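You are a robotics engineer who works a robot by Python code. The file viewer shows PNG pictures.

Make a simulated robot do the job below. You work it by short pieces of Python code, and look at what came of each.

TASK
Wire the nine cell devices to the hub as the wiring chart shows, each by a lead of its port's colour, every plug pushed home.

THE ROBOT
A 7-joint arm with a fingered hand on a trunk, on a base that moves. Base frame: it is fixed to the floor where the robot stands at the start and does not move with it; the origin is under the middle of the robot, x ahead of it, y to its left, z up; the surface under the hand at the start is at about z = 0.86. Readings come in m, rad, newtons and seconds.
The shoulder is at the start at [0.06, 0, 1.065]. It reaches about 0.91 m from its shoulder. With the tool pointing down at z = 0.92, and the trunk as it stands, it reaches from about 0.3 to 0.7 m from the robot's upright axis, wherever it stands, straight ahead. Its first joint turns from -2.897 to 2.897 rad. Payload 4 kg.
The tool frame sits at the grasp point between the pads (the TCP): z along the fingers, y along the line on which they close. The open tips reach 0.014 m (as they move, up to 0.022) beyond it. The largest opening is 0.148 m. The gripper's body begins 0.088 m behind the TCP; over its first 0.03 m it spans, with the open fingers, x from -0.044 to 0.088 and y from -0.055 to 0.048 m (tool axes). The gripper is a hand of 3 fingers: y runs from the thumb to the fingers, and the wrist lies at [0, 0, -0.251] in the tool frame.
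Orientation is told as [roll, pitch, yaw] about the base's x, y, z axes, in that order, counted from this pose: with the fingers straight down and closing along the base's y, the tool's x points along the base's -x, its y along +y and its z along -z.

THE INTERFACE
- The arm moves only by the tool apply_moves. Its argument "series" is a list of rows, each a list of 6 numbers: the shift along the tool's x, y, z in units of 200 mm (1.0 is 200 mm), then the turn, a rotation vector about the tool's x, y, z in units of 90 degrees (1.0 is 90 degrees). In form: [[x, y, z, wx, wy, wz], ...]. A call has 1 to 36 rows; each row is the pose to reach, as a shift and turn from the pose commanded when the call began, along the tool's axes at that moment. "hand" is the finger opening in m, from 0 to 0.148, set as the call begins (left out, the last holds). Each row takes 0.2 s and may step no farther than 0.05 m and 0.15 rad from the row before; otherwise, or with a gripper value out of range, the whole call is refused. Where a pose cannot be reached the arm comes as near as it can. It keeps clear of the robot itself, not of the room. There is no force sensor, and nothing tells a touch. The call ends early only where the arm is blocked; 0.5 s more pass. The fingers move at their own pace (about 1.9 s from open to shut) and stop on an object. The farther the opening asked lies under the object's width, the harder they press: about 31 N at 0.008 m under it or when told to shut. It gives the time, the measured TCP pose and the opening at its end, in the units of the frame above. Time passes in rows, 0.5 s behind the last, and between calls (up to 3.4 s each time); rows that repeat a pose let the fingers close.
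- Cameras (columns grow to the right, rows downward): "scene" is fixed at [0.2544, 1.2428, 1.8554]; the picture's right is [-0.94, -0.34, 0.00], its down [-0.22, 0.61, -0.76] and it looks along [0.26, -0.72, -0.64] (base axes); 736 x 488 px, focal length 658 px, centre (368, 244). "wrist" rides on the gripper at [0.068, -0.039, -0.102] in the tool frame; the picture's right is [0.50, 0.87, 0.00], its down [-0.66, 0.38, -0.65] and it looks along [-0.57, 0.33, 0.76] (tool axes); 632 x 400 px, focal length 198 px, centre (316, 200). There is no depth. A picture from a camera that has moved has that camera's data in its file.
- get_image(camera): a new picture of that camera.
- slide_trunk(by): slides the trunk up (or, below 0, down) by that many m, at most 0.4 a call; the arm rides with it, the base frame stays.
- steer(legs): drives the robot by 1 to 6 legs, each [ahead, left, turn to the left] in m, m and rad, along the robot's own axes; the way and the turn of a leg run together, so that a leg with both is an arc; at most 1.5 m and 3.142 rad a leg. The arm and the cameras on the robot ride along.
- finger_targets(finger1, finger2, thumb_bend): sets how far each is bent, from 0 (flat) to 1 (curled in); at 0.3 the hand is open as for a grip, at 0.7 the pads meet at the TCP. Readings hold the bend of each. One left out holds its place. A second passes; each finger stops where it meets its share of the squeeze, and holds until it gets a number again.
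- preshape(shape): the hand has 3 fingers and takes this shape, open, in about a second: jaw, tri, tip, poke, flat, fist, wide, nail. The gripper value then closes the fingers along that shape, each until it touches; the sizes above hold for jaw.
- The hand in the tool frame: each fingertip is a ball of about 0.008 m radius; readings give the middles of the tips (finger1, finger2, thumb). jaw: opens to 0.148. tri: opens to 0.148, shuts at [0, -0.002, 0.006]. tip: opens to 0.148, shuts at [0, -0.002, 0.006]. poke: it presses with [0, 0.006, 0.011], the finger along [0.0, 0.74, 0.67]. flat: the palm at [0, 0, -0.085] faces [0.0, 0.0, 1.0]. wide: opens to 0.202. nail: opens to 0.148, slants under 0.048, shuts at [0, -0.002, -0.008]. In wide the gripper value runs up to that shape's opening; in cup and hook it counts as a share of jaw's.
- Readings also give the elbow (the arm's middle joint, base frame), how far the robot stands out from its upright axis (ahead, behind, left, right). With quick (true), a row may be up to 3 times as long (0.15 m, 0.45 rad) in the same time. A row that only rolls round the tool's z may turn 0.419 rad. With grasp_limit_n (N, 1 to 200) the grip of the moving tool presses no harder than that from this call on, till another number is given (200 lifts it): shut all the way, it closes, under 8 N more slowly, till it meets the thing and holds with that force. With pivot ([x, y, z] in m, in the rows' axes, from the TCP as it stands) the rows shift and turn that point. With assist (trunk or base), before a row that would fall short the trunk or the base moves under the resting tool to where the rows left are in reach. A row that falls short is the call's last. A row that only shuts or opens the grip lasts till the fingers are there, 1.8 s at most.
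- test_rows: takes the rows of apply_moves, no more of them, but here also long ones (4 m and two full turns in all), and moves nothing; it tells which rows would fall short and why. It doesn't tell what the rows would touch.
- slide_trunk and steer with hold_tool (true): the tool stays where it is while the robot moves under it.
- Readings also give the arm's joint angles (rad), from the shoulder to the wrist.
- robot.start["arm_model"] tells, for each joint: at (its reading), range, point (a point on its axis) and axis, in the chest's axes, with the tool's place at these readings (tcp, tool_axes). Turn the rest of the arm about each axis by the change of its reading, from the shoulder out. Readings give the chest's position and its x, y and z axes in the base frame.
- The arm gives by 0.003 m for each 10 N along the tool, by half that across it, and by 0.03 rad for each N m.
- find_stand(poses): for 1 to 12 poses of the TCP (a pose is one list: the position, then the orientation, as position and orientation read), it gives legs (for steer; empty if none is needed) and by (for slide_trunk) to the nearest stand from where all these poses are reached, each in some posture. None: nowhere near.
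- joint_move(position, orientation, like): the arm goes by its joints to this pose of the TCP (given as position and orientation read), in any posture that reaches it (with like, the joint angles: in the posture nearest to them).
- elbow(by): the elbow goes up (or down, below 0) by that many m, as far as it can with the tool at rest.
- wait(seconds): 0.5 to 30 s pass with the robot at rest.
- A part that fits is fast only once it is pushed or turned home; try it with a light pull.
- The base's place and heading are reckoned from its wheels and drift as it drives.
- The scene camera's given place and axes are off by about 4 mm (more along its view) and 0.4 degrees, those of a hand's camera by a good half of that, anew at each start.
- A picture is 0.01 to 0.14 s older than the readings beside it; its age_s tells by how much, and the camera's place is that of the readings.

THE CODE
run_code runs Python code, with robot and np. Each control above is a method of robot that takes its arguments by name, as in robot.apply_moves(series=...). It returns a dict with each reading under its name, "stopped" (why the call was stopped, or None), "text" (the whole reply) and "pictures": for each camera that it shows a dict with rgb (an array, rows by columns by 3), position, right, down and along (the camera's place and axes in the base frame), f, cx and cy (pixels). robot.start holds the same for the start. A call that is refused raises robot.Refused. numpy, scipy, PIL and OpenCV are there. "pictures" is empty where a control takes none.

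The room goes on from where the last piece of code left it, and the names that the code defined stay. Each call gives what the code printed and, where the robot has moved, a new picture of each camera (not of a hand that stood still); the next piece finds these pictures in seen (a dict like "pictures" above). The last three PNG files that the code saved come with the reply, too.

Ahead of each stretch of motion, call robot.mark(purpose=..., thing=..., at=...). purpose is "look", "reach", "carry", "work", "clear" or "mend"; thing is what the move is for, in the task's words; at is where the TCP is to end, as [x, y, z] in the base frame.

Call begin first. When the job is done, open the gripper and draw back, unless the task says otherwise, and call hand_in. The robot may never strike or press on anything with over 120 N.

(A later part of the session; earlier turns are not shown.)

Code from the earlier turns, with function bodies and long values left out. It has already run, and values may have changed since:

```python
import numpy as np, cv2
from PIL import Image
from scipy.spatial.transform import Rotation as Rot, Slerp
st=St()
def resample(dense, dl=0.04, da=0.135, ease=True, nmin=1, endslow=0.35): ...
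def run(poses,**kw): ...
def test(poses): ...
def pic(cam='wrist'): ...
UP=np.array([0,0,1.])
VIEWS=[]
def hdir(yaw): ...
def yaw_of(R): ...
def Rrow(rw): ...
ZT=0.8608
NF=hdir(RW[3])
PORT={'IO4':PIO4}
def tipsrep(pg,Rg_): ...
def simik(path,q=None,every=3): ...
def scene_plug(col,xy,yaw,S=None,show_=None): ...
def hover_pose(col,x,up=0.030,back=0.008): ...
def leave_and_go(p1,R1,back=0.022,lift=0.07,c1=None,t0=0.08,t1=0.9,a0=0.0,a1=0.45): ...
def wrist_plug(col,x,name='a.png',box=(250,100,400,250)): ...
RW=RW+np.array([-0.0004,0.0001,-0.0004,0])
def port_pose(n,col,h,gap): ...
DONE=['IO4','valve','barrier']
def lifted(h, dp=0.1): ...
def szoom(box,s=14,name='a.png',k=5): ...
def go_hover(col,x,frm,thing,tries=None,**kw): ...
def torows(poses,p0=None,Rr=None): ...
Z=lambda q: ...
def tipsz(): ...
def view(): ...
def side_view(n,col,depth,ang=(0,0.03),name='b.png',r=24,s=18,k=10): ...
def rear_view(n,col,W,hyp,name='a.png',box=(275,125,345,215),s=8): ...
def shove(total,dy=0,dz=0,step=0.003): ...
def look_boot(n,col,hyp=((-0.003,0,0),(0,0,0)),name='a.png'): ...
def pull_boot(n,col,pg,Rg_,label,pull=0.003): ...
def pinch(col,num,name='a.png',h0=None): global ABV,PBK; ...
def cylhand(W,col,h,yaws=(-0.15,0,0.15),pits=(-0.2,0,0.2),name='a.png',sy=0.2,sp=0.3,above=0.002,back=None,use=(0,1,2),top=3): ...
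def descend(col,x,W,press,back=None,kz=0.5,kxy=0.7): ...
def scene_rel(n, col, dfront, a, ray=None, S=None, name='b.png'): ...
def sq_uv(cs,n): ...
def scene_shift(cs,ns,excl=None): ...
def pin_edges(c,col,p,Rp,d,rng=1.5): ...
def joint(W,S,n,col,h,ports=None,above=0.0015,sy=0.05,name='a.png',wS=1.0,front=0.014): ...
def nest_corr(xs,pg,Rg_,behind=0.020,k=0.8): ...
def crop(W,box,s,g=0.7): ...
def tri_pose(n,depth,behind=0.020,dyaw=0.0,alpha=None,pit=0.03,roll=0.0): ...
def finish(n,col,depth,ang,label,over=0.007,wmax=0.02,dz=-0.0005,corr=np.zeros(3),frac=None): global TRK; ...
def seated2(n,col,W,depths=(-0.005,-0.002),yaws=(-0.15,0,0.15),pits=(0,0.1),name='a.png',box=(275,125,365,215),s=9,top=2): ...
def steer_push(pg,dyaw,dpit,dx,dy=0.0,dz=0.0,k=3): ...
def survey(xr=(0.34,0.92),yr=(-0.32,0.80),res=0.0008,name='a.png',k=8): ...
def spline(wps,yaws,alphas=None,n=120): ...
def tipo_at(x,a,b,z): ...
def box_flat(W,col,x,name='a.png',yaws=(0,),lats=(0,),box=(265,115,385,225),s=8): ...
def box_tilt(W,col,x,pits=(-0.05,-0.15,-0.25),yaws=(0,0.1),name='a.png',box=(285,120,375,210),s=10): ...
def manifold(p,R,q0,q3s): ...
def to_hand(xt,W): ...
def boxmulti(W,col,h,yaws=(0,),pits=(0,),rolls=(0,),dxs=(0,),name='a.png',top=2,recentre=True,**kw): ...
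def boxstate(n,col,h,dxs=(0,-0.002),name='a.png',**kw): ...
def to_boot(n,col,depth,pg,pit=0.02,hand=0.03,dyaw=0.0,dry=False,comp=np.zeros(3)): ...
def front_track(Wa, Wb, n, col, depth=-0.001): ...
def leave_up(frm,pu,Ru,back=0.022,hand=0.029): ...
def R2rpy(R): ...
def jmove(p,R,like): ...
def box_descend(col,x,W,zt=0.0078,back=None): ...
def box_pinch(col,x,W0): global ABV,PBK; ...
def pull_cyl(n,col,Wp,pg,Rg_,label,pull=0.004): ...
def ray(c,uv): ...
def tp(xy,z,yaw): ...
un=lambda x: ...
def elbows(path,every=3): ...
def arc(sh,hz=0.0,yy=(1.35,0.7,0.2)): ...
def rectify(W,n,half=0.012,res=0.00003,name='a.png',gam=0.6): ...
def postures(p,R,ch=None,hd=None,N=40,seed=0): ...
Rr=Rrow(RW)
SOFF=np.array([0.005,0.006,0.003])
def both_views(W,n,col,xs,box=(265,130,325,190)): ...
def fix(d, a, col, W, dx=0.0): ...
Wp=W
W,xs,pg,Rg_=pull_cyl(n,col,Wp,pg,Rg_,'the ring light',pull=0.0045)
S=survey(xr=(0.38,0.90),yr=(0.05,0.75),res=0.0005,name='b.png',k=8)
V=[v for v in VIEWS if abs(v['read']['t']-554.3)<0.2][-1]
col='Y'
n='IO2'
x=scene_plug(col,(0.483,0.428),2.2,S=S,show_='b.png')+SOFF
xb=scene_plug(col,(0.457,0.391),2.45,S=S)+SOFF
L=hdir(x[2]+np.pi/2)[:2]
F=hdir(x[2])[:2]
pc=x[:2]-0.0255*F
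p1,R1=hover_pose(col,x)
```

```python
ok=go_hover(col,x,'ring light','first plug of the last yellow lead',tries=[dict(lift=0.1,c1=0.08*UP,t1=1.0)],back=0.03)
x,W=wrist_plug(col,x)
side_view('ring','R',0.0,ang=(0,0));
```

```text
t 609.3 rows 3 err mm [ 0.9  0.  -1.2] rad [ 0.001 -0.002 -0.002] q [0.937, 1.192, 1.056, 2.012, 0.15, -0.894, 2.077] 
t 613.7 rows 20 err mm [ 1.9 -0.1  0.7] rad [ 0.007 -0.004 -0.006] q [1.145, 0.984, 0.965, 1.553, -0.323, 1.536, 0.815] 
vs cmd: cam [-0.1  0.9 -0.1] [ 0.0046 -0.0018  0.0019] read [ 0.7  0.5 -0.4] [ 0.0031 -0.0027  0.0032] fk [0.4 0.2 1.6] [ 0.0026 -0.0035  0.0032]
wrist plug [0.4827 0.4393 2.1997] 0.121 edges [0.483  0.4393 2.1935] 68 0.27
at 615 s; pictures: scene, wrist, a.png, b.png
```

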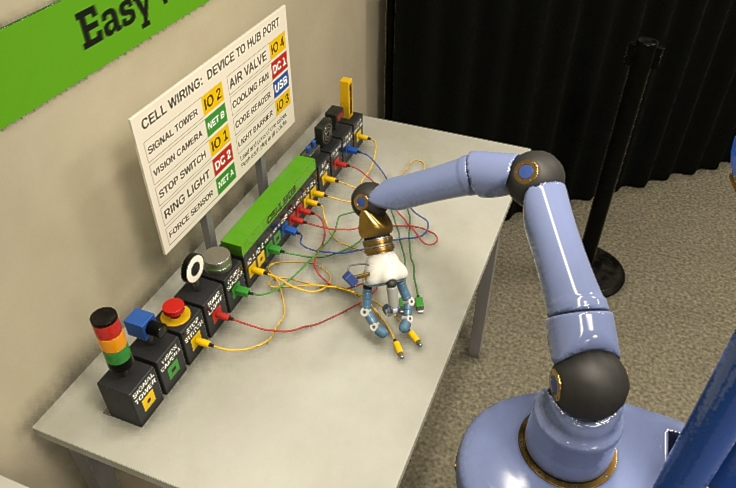

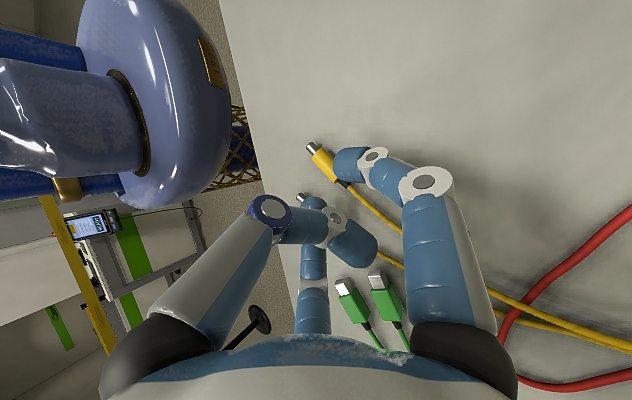

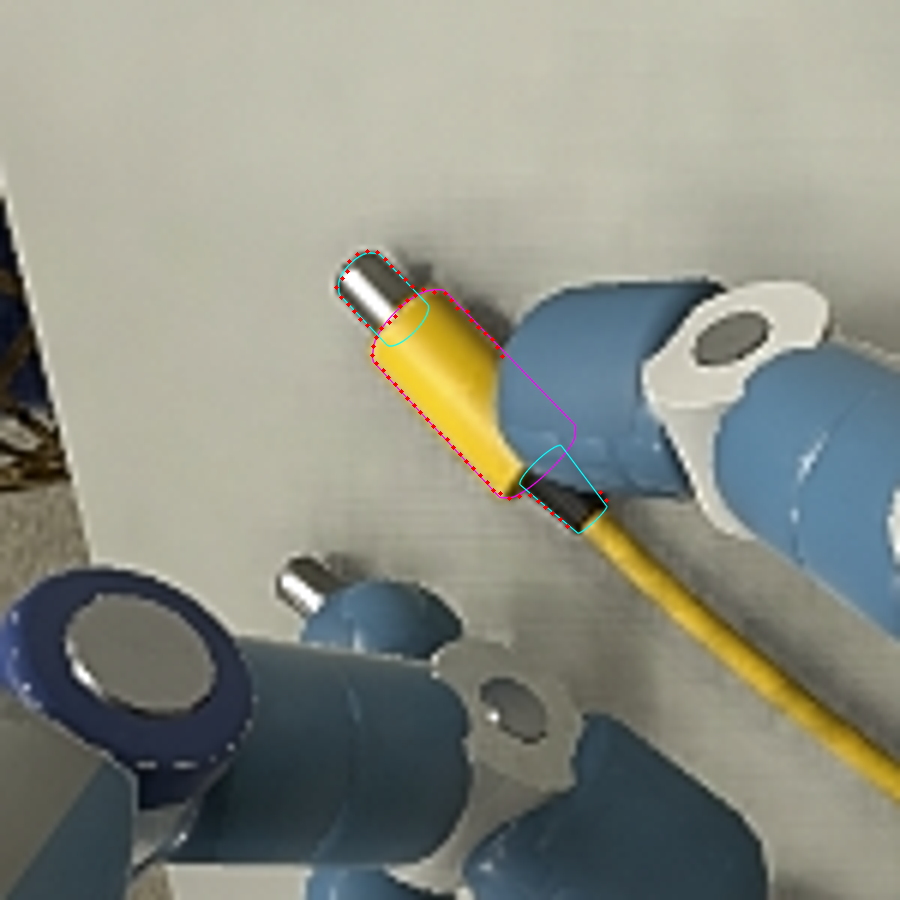

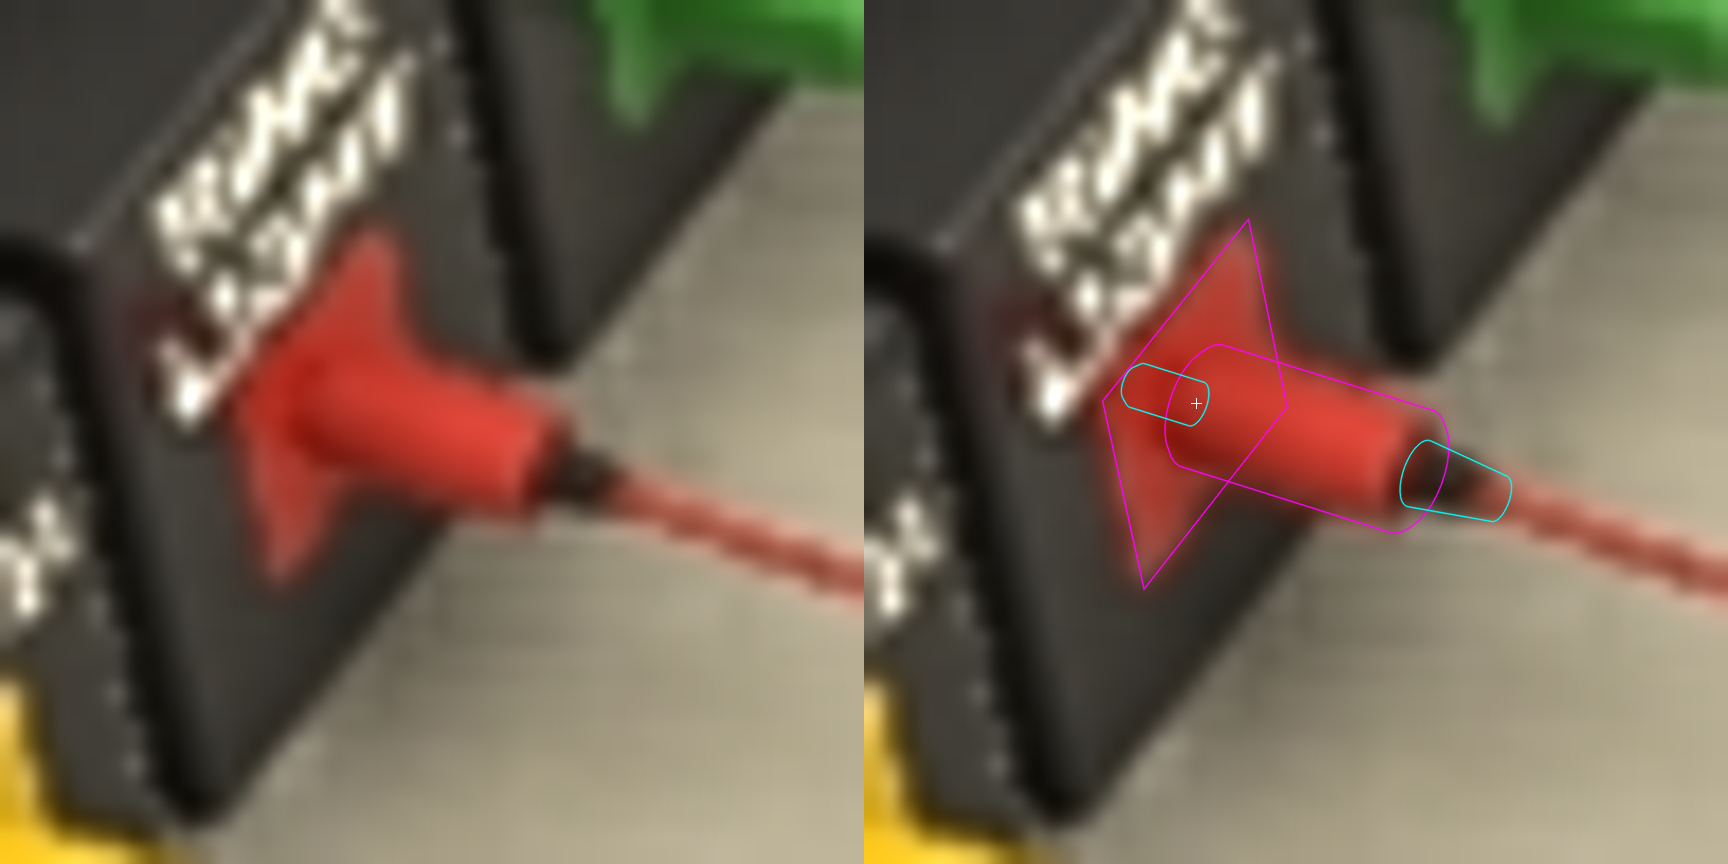

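```python
Image.fromarray(W['rgb']).crop((472,240,632,400)).resize((960,960),Image.BICUBIC).save('a.png')
szoom((255,255,395,345),s=11,name='b.png',k=12);
```

```text
at 615 s; pictures: a.png, b.png
```

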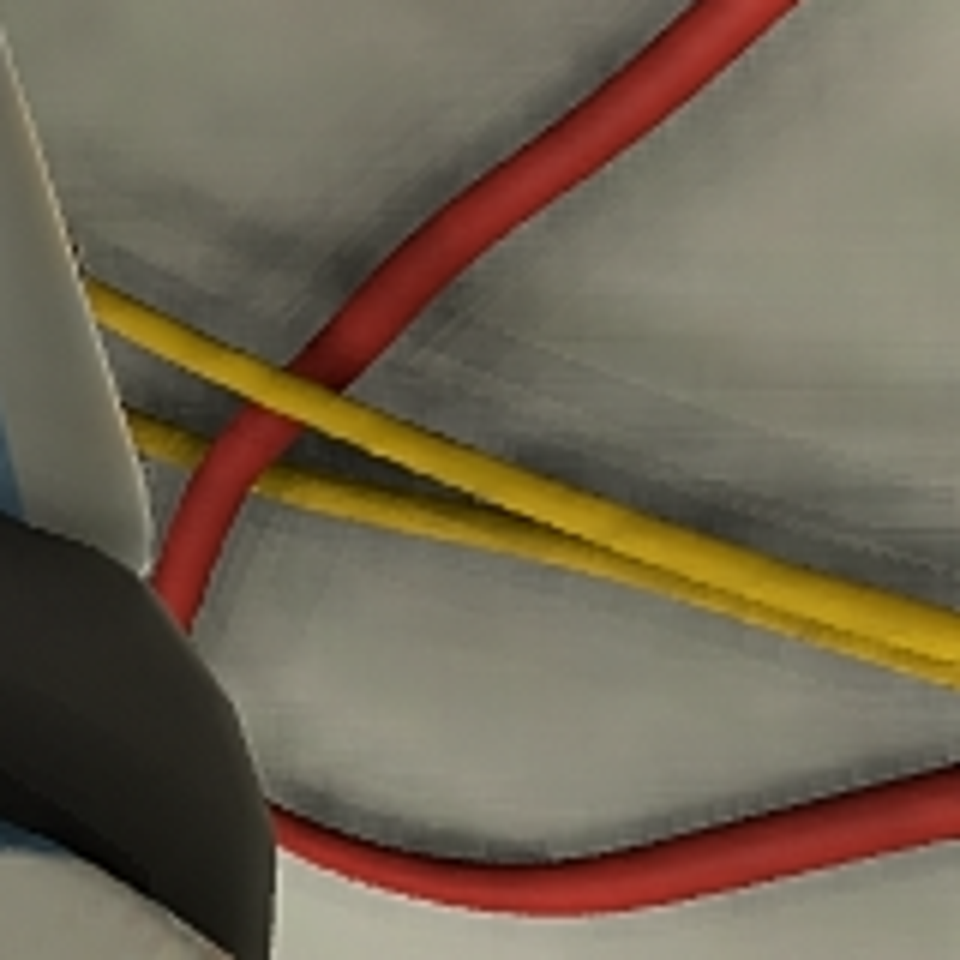

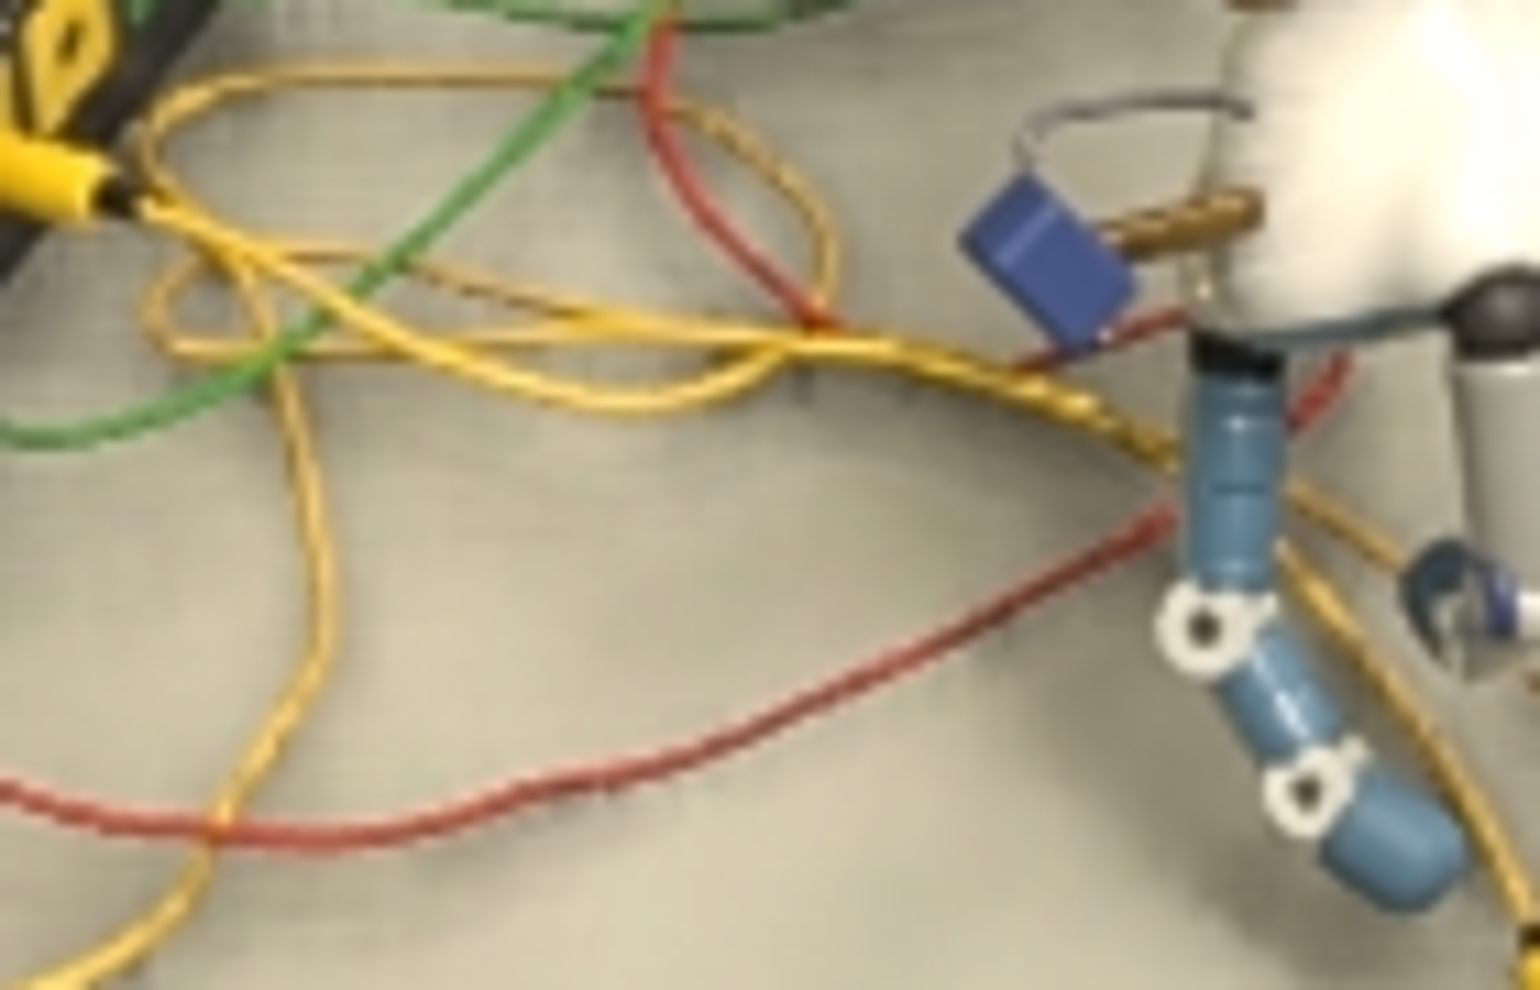

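```python
xo=x.copy(); xo[:2]-=0.002*hdir(x[2]+np.pi/2)[:2]
robot.mark(purpose='reach',thing='first plug of the last yellow lead',at=[float(x[0]),float(x[1]),ZT+0.018])
hz=descend(col,xo,W,0.003)
if hz<0.0192:
    h=pinch(col,0.9); W=view(); h,E=cylhand(W,col,h,above=0.001,top=3)
```

```text
t 616.5 rows 5 err mm [-0.  -0.7  2. ] rad [-0.004 -0.002 -0.003] q [1.143, 1.014, 0.922, 1.609, -0.34, 1.443, 0.82] 
tips [[-2.0, -19.6, -8.2], [-3.7, 17.1, -7.5]] above table [8.3 9. ] [0.64, 0.65, 1.0]
cmd z 14.5 hand z 16.7 side 1.2
tips [[-0.7, -13.5, -7.3], [-1.4, 11.1, -5.3]] above table [ 8.7 10.7] [0.67, 0.69, 1.0]
vs cmd: cam [-2.9 -0.7  0.5] [ 0.0005  0.0016 -0.0031] read [ 0.3 -1.1  1.5] [-0.0013  0.0015 -0.0022] fk [-1.3 -0.2  1.7] [-0.0009  0.0005 -0.003 ]
in hand mm [22.12 -1.3  -8.15] ypr [-0.002 -0.003 -0.   ] sd [0.38 0.42 0.69] [0.013 0.023 0.001] n 82 rms 0.29
pinch behind front 23.2 tips above axis 1.8
in hand 63.0 81 [22.1 -1.4 -8. ] [-0.002 -0.004] sd [0.3 0.4 0.6] [0.016 0.026] pinch [-23.1   0.1   1.7]
in hand 63.0 81 [22.1 -1.4 -8. ] [-0.002 -0.004] sd [0.3 0.4 0.6] [0.016 0.026] pinch [-23.1   0.1   1.7]
in hand 62.5 81 [22.1 -1.3 -8.1] [-0.002 -0.004] sd [0.3 0.4 0.7] [0.015 0.026] pinch [-23.2   0.1   1.7]
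at 618 s; pictures: scene, wrist, a.png
```

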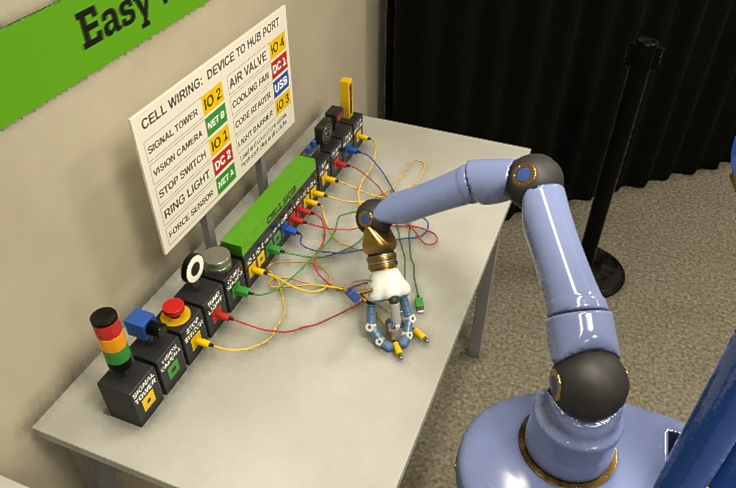

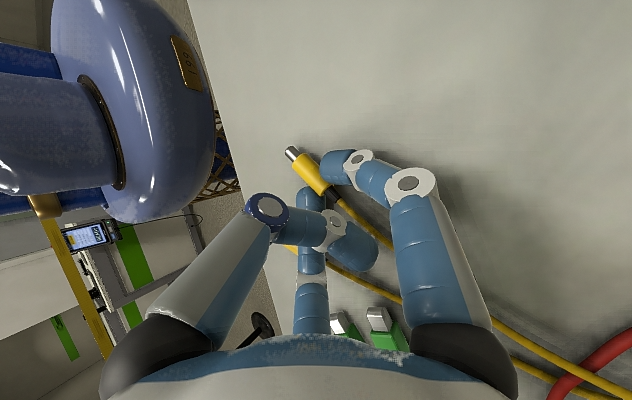

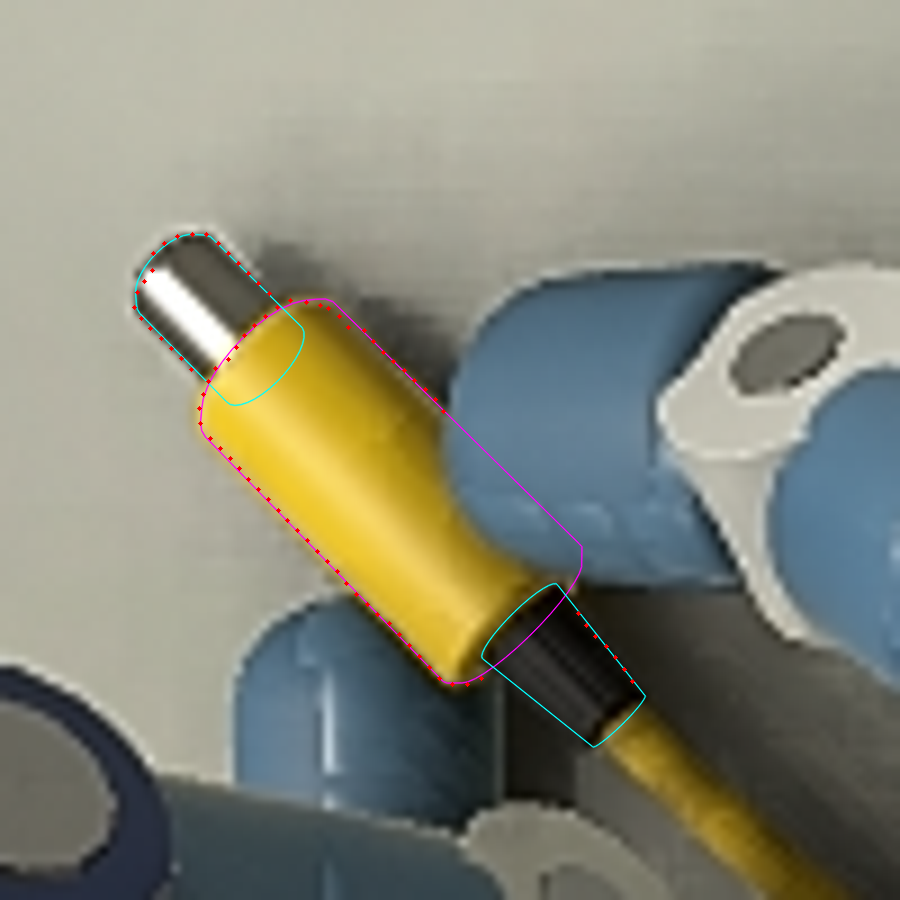

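```python
run([(st.p-0.0028*UP,st.R)]); tipsz()
W=view(); h,E=cylhand(W,col,h,above=0.001,top=2)
hl=lifted(h,0.07); p1,R1=port_pose(n,col,hl,0.014); y1=yaw_of(R1); y0=yaw_of(st.R)%(2*np.pi); print(p1.round(4),y1,y0,np.degrees(np.arccos(-R1[2,2])))
wps=[st.p+0.035*UP+[0.002,0.002,0],np.array([0.545,0.455,ZT+0.11]),np.array([0.645,0.44,ZT+0.135]),np.array([0.735,0.345,ZT+0.105]),p1]
path=resample(spline(wps,[y0-0.05,1.65,0.85,0.15,y1],[None,None,None,None,R1]),da=0.135,endslow=0.3)
print(len(path)); r=test(path); qe=simik(path,every=3); print(np.round([p for p,R in path[-6:]],3))
```

```text
t 618.3 rows 1 err mm [1.2 0.1 1.5] rad [-0.001  0.001 -0.002] q [1.15, 1.028, 0.937, 1.609, -0.354, 1.445, 0.833] 
tips [[-0.8, -12.8, -5.5], [-1.4, 12.0, -5.2]] above table [7.7 8. ] [0.68, 0.69, 1.0]
in hand 58.4 80 [22.3 -0.2 -6.8] [0.018 0.008] sd [0.4 0.4 0.7] [0.017 0.028] pinch [-23.4   0.2   1.7]
in hand 57.2 80 [22.4 -0.1 -6.9] [0.019 0.007] sd [0.4 0.4 0.7] [0.017 0.028] pinch [-23.5   0.2   1.7]
[0.7993 0.3142 0.9083] -0.05154402420290566 2.196551651535157 33.53217001460769
20
every row is in reach
fingertips at the last pose, as now bent (base frame): [[0.798, 0.301, 0.903], [0.798, 0.326, 0.904], [0.755, 0.316, 0.925]]
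0 [ 1.17  0.99  0.96  1.61 -0.32  1.46  0.85] 0.0
3 [ 1.25  0.84  1.02  1.67 -0.1   1.35  1.09] 0.0
6 [1.29 0.73 1.02 1.73 0.08 1.13 1.34] 0.0
9 [1.28 0.65 0.99 1.78 0.21 0.88 1.57] 0.0
12 [1.2  0.6  0.88 1.79 0.29 0.63 1.82] 0.0
15 [1.   0.6  0.65 1.73 0.3  0.4  2.13] 0.0
18 [0.57 0.79 0.22 1.4  0.2  0.42 2.55] 0.0
19 [0.54 0.82 0.19 1.35 0.19 0.44 2.58] 0.0
[[0.703 0.38  0.984]
 [0.721 0.359 0.975]
 [0.745 0.337 0.958]
 [0.772 0.323 0.935]
 [0.791 0.317 0.916]
 [0.799 0.314 0.908]]
at 618 s; pictures: scene, wrist, a.png
```

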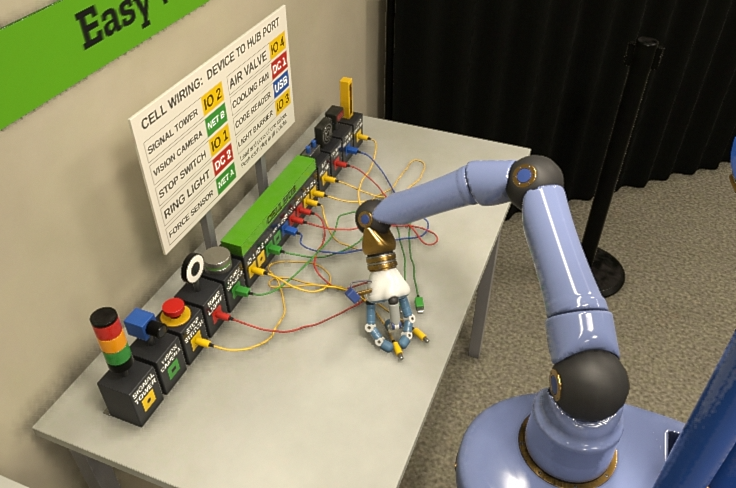

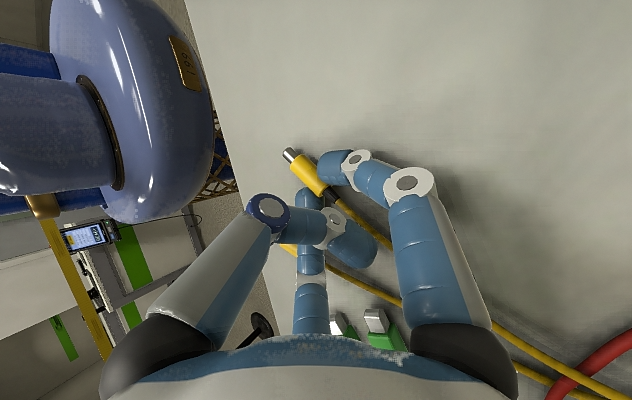

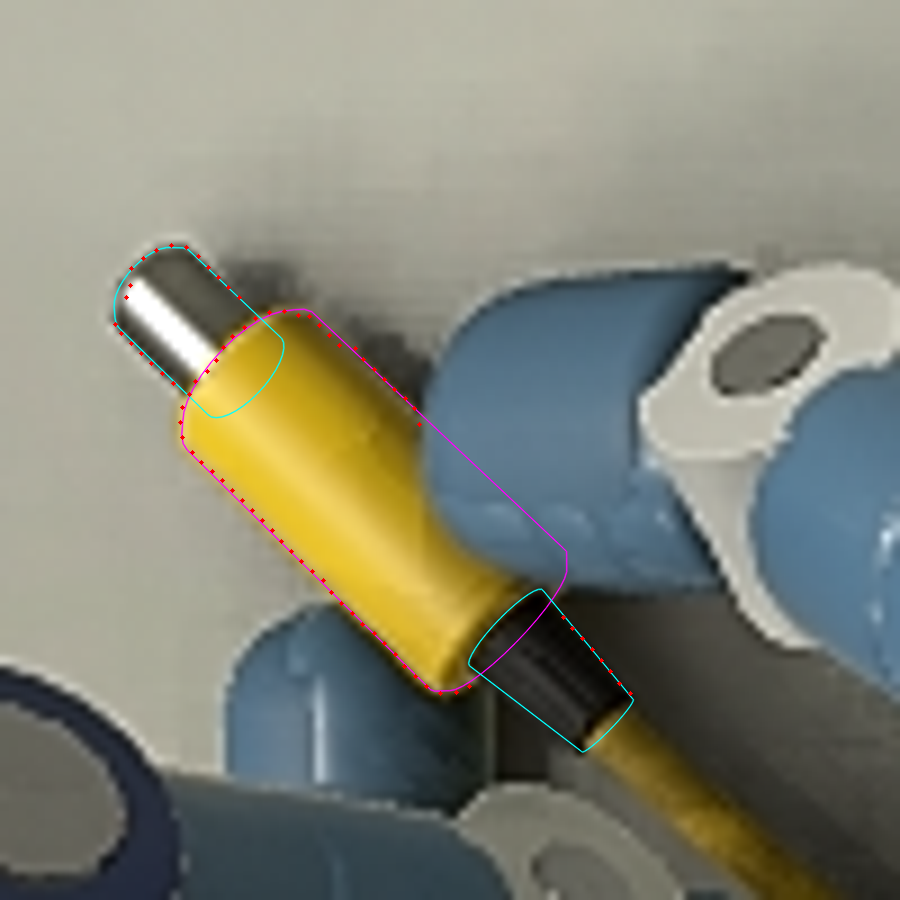

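```python
robot.mark(purpose='carry',thing='first plug of the last yellow lead to IO 2',at=p1.tolist())
run(path); tipsz()
W=view(); h,E=cylhand(W,col,hl,above=0.002); S=pic('scene'); S['rgb']=np.mean([pic('scene')['rgb'] for _ in range(5)],0).round().astype(np.uint8)
h1,d1,a1=joint(W,S,n,col,h,wS=1,above=0.002,sy=0.1); h0,d0,a0=joint(W,S,n,col,h,wS=0,above=0.002,sy=0.1)
```

```text
t 622.8 rows 20 err mm [ 1.6 -1.4 -1.5] rad [0.001 0.    0.001] q [0.534, 0.827, 0.164, 1.342, 0.229, 0.447, 2.552] 
tips [[-3.5, -13.8, -8.1], [-0.7, 11.3, -4.8]] above table [38.2 41.2] [0.66, 0.69, 1.0]
in hand 62.2 86 [20.4 -3.3 -7.6] [-0.086  0.055] sd [0.4 0.4 0.7] [0.015 0.025] pinch [-22.4   0.1   2.4]
in hand 62.0 86 [20.4 -3.3 -7.6] [-0.086  0.055] sd [0.4 0.4 0.7] [0.015 0.025] pinch [-22.4   0.1   2.4]
in hand 61.1 85 [20.4 -3.3 -7.7] [-0.085  0.053] sd [0.4 0.4 0.7] [0.016 0.027] pinch [-22.4   0.1   2.4]
joint [20.  -3.7 -6.8] [-0.037 -0.027 -0.    -0.244] sd [0.2 0.2 0.3] [0.013 0.021 0.001 0.101] pinch [-22.1   1.6  -0.3] scene shift px [-0.51  0.21  0.66] n 92 120
tip vs hole mm (in,left,up) [-15.08  -5.39  -4.21] body front [-26.01  -4.81  -3.08] yaw,pitch,roll [-0.054 -0.103 -0.005]
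joint [20.4 -3.3 -7.5] [-0.083  0.051 -0.    -0.08 ] sd [0.3 0.4 0.7] [0.015 0.025 0.001 0.108] pinch [-22.4   0.2   2.2] scene shift px [-0.51  0.21  0.66] n 91 120
tip vs hole mm (in,left,up) [-14.75  -5.48  -4.16] body front [-25.7   -4.39  -3.88] yaw,pitch,roll [-0.099 -0.025 -0.009]
at 623 s; pictures: scene, wrist, a.png, b.png
```

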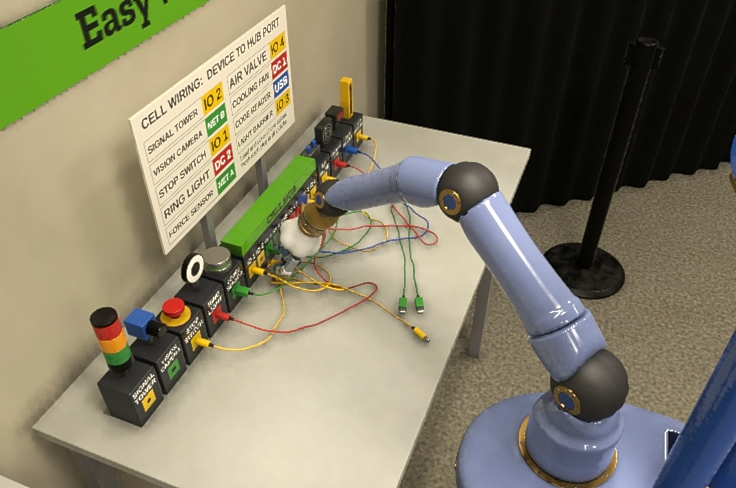

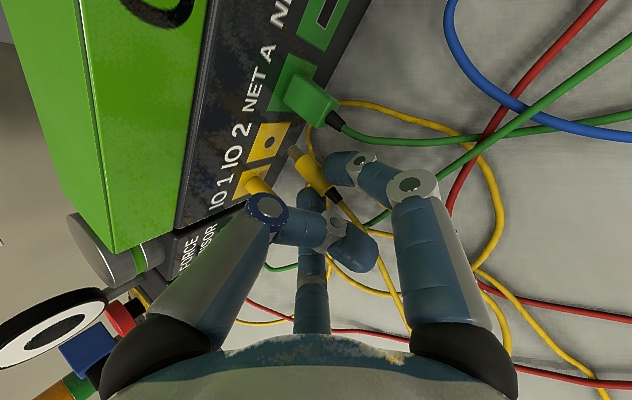

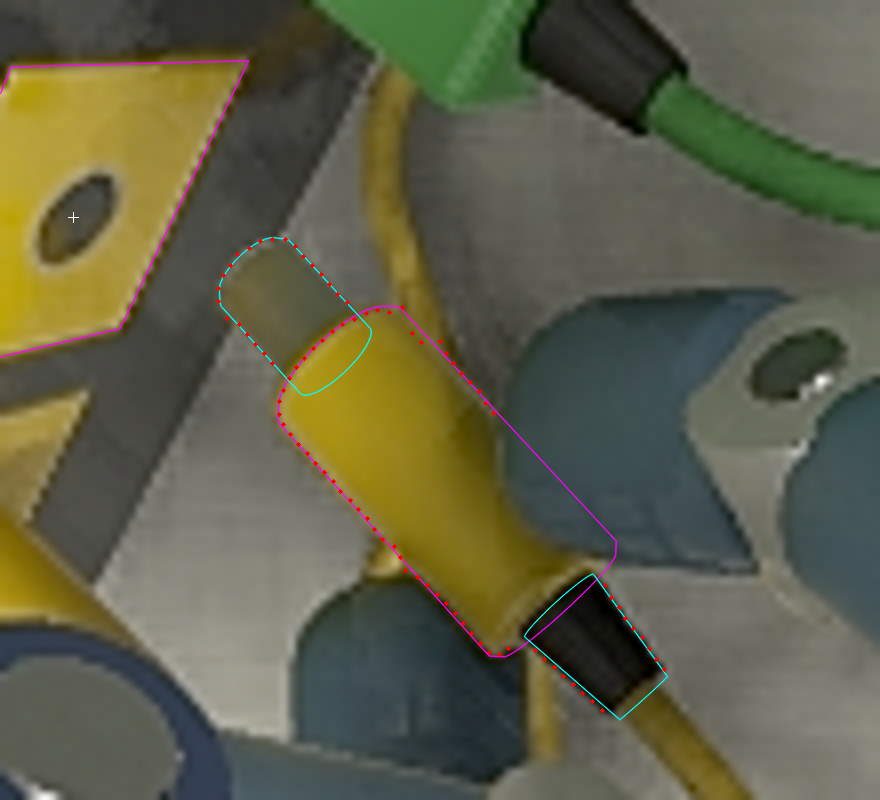

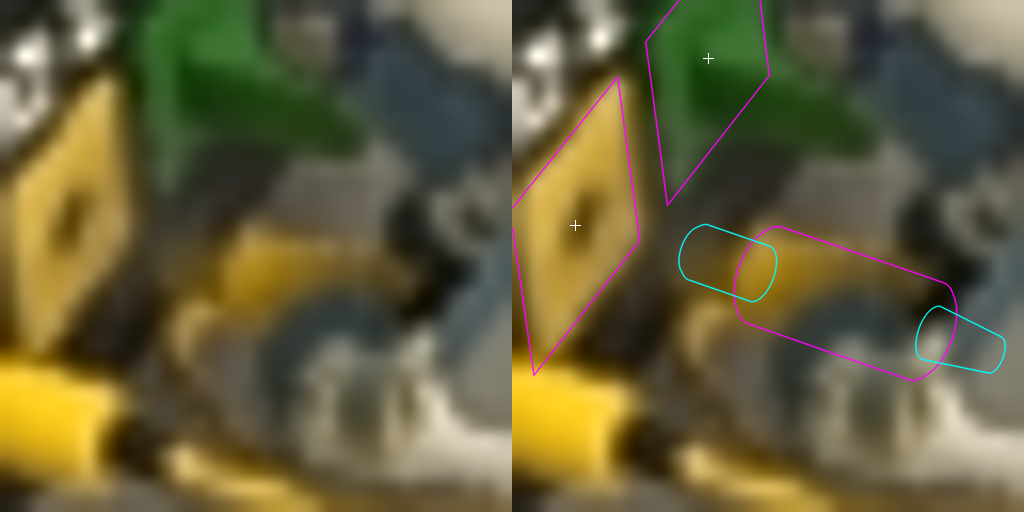

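```python
d=0.7*d0+0.3*d1; a=0.7*a0+0.3*a1; h=0.7*h0+0.3*h1
def goto_gap(d,a,col,W,gap):
    pl,Rl=fix(d,a,col,W,dx=-d[0]-gap); dv=Rrow(RW).T@(pl-st.p); sl=Slerp([0,1],Rot.from_matrix([st.R,Rl])); ang=Rot.from_matrix(st.R.T@Rl).magnitude()
    path=[(st.p+Rrow(RW)@(dv*[a_,b_,b_]),sl(min(1,0.13*(i+1)/max(ang,1e-6))).as_matrix()) for i,(a_,b_) in enumerate(((0.45,0.8),(0.85,1),(1,1)))]
    r=robot.test_rows(series=torows(path+[(pl+0.008*NF,Rl)]))
    if 'every row is in reach' not in r['text']: print(r['text']); return None
    return run(path)
def scene_avg(k=5):
    S=pic('scene'); S['rgb']=np.mean([pic('scene')['rgb'] for _ in range(k)],0).round().astype(np.uint8); return S
goto_gap(d,a,col,W,0.0025); tipsz()
W=view(); S=scene_avg()
h1,d1,a1=joint(W,S,n,col,h,wS=1,above=0.002,sy=0.15); h0,d0,a0=joint(W,S,n,col,h,wS=0,above=0.002,sy=0.15)
```

```text
t 623.5 rows 3 err mm [ 0.1 -2.   0. ] rad [-0.    -0.001 -0.001] q [0.606, 0.852, 0.262, 1.325, 0.243, 0.428, 2.424] 
tips [[-3.5, -13.8, -8.1], [-0.7, 11.3, -4.8]] above table [42.3 45.3] [0.66, 0.69, 1.0]
joint [19.6 -4.1 -6.2] [-0.038 -0.032 -0.    -0.35 ] sd [0.2 0.2 0.3] [0.013 0.021 0.001 0.104] pinch [-21.7   2.   -1. ] scene shift px [-0.58  0.45  0.83] n 92 108
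tip vs hole mm (in,left,up) [-3.88 -0.99  2.74] body front [-14.86  -1.29   3.33] yaw,pitch,roll [ 0.027 -0.054 -0.009]
joint [20.7 -2.8 -8.3] [-0.072  0.028 -0.    -0.213] sd [0.3 0.4 0.7] [0.015 0.025 0.001 0.105] pinch [-22.8  -0.    2.4] scene shift px [-0.58  0.45  0.83] n 92 108
tip vs hole mm (in,left,up) [-2.85 -0.07  1.29] body front [-13.85  -0.     1.22] yaw,pitch,roll [-0.006  0.006 -0.01 ]
at 624 s; pictures: scene, wrist, a.png, b.png
```

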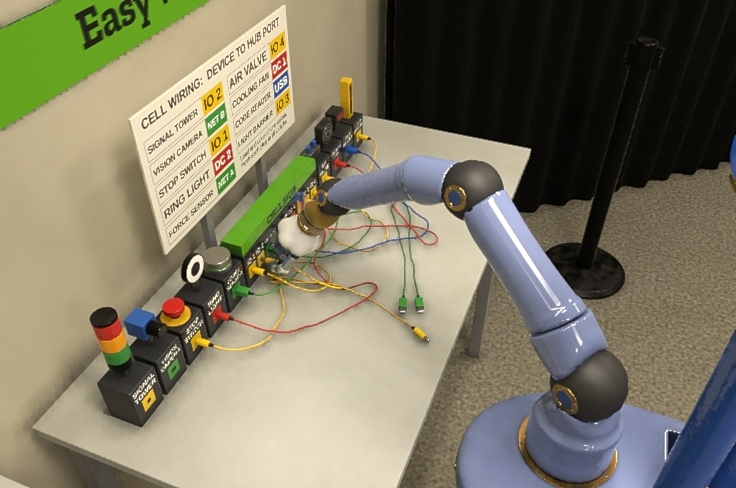

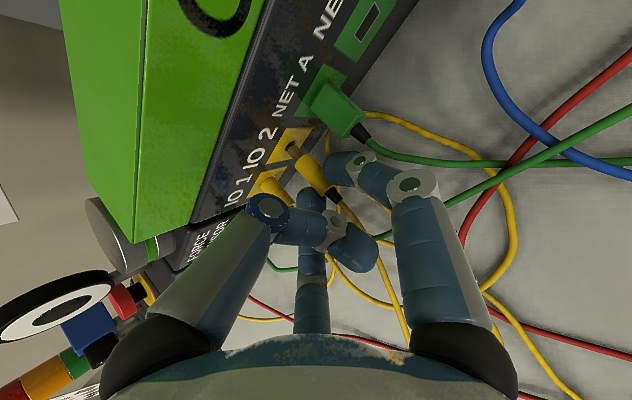

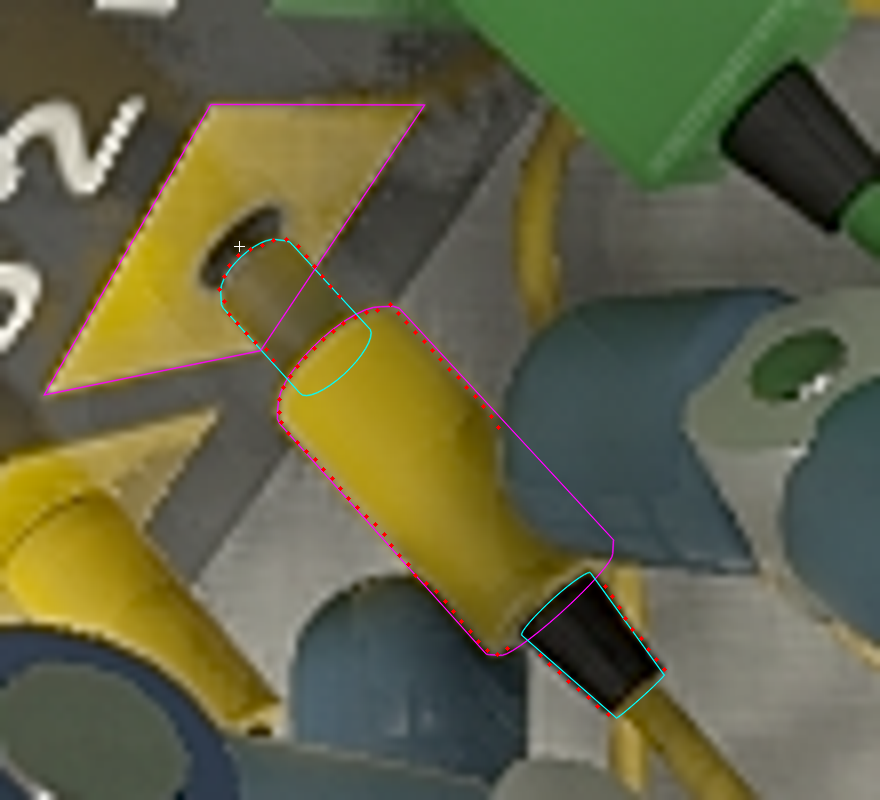

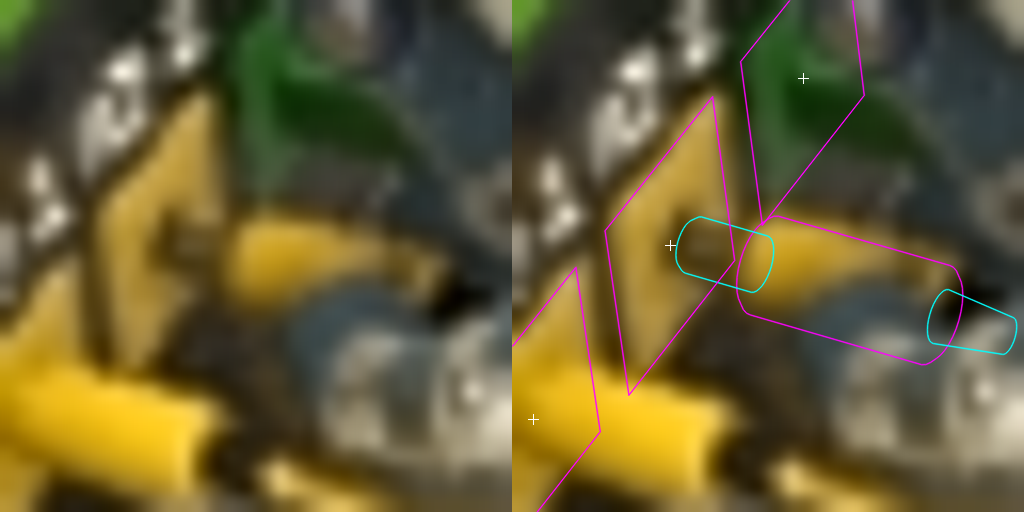

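```python
robot.mark(purpose='work',thing='push the yellow plug into IO 2',at=(st.p+0.006*NF).tolist())
p0=st.p.copy()
run([(p0+Rr@np.array([v,0.0,-0.0011]),st.R) for v in(0.0005,0.002,0.004,0.0058)]); tipsz()
W=view(); xs,pg,Rg_=seated2(n,col,W,depths=(-0.010,-0.007),yaws=(-0.1,0,0.1),pits=(-0.05,0.05),top=3); tipsrep(pg,Rg_)
print('hand',(-Rg_.T@pg*1e3).round(1),'cmd',(Rr.T@(st.p-PORT[n])*1e3).round(1)); both_views(W,n,col,xs)
```

```text
t 624.6 rows 4 err mm [-1.7 -1.3 -0.4] rad [-0.002 -0.003 -0.001] q [0.595, 0.864, 0.257, 1.304, 0.243, 0.435, 2.429] 
tips [[-2.2, -13.9, -9.3], [-2.9, 9.8, -6.3]] above table [39.5 42.4] [0.66, 0.69, 1.0]
IO2 front -11.9 yaw,pitch [-0.001  0.028] sd 0.4 [0.021 0.035] n 72 score 45.5
IO2 front -11.8 yaw,pitch [-0.009  0.041] sd 0.3 [0.021 0.035] n 71 score 44.8
IO2 front -10.6 yaw,pitch [-0.099  0.162] sd 0.4 [0.032 0.045] n 59 score 41.5
tips vs port [[-32.4, -11.5, -0.4], [-34.6, 12.1, 2.4], [-78.0, -0.2, 24.7]] [0.66, 0.69, 1.0] 0.0372
hand [-30.9   2.6   8.8] cmd [-29.3   3.4   8.5]
at 625 s; pictures: scene, wrist, a.png, b.png
```

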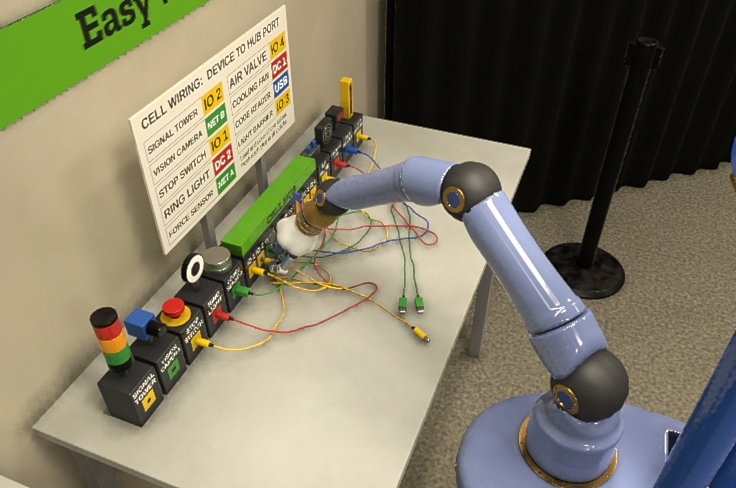

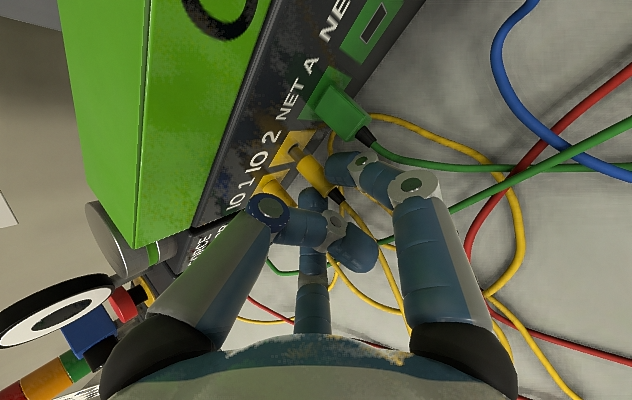

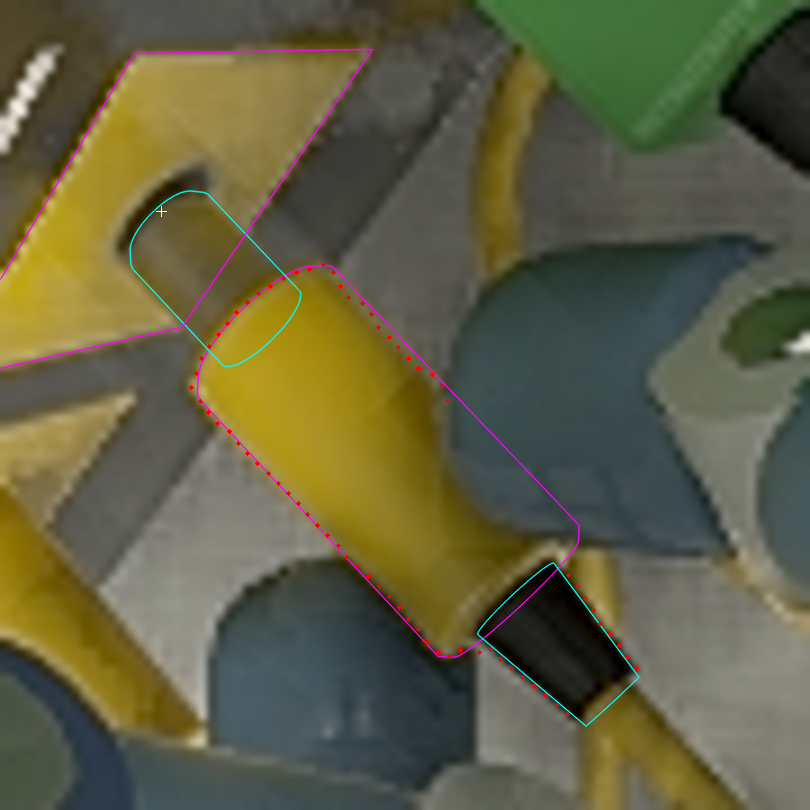

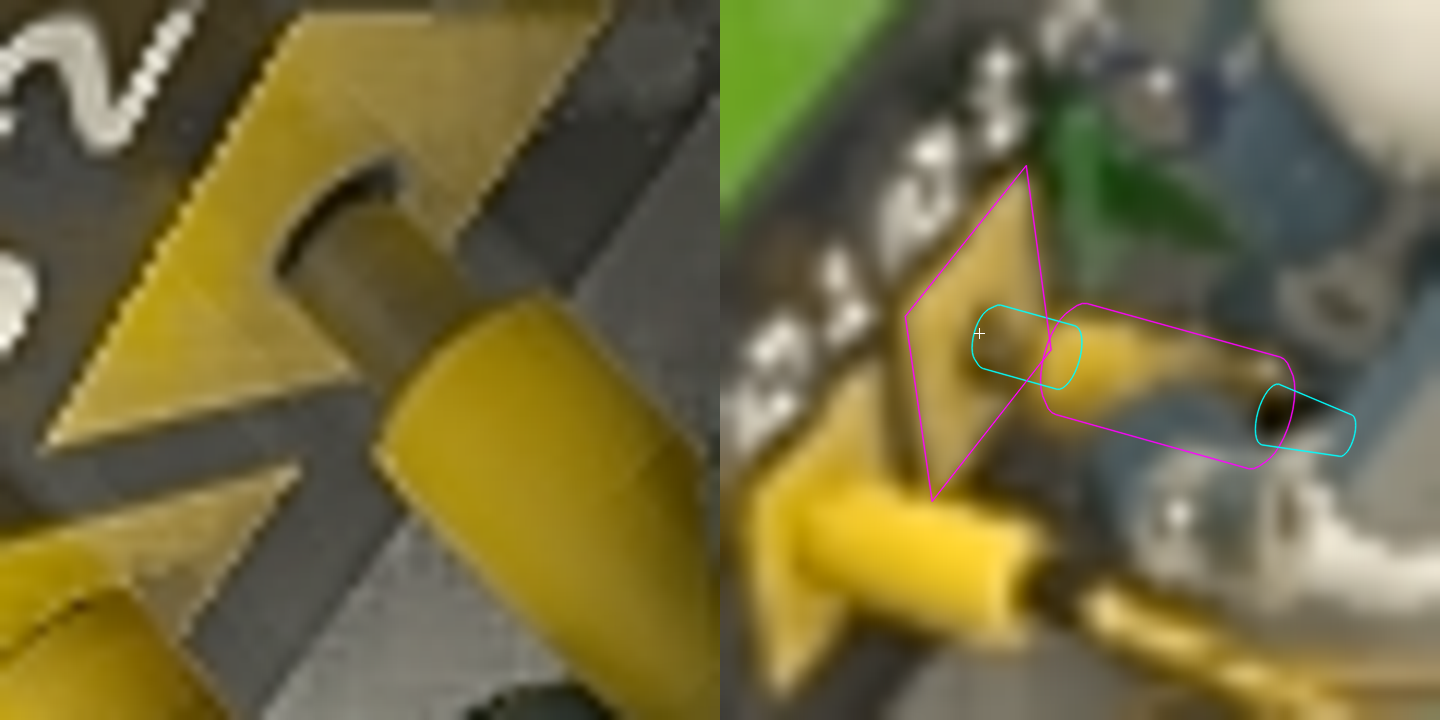

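```python
pl,Rl=fix(np.array([0,0.0013,-0.0017]),np.array([0.03,-0.022,0]),col,W)
run([(st.p-0.0035*NF,st.R),(pl-0.004*NF,Rl),(pl-0.0015*NF,Rl),(pl+0.0005*NF,Rl)]); tipsz()
W=view(); xs,pg,Rg_=seated2(n,col,W,depths=(-0.010,-0.007),yaws=(-0.1,0,0.1),pits=(-0.05,0.05),top=3); tipsrep(pg,Rg_)
print('hand',(-Rg_.T@pg*1e3).round(1),'cmd',(Rr.T@(st.p-PORT[n])*1e3).round(1)); both_views(W,n,col,xs)
```

```text
t 625.8 rows 4 err mm [0.3 2.  0.1] rad [0.003 0.001 0.003] q [0.592, 0.855, 0.253, 1.325, 0.257, 0.4, 2.443] 
tips [[-3.3, -14.0, -9.8], [-2.6, 10.3, -5.1]] above table [40.4 45.1] [0.66, 0.7, 1.0]
IO2 front -9.3 yaw,pitch [-0.079  0.027] sd 0.3 [0.018 0.03 ] n 73 score 53.7
IO2 front -9.3 yaw,pitch [-0.079  0.027] sd 0.2 [0.018 0.029] n 73 score 53.5
IO2 front -9.3 yaw,pitch [-0.079  0.027] sd 0.3 [0.018 0.029] n 73 score 53.1
tips vs port [[-32.1, -10.4, -0.2], [-32.3, 14.0, 4.5], [-76.4, 2.2, 24.7]] [0.66, 0.7, 1.0] 0.0363
hand [-29.2   3.8   9.6] cmd [-29.    3.    9.5]
at 626 s; pictures: scene, wrist, a.png, b.png
```

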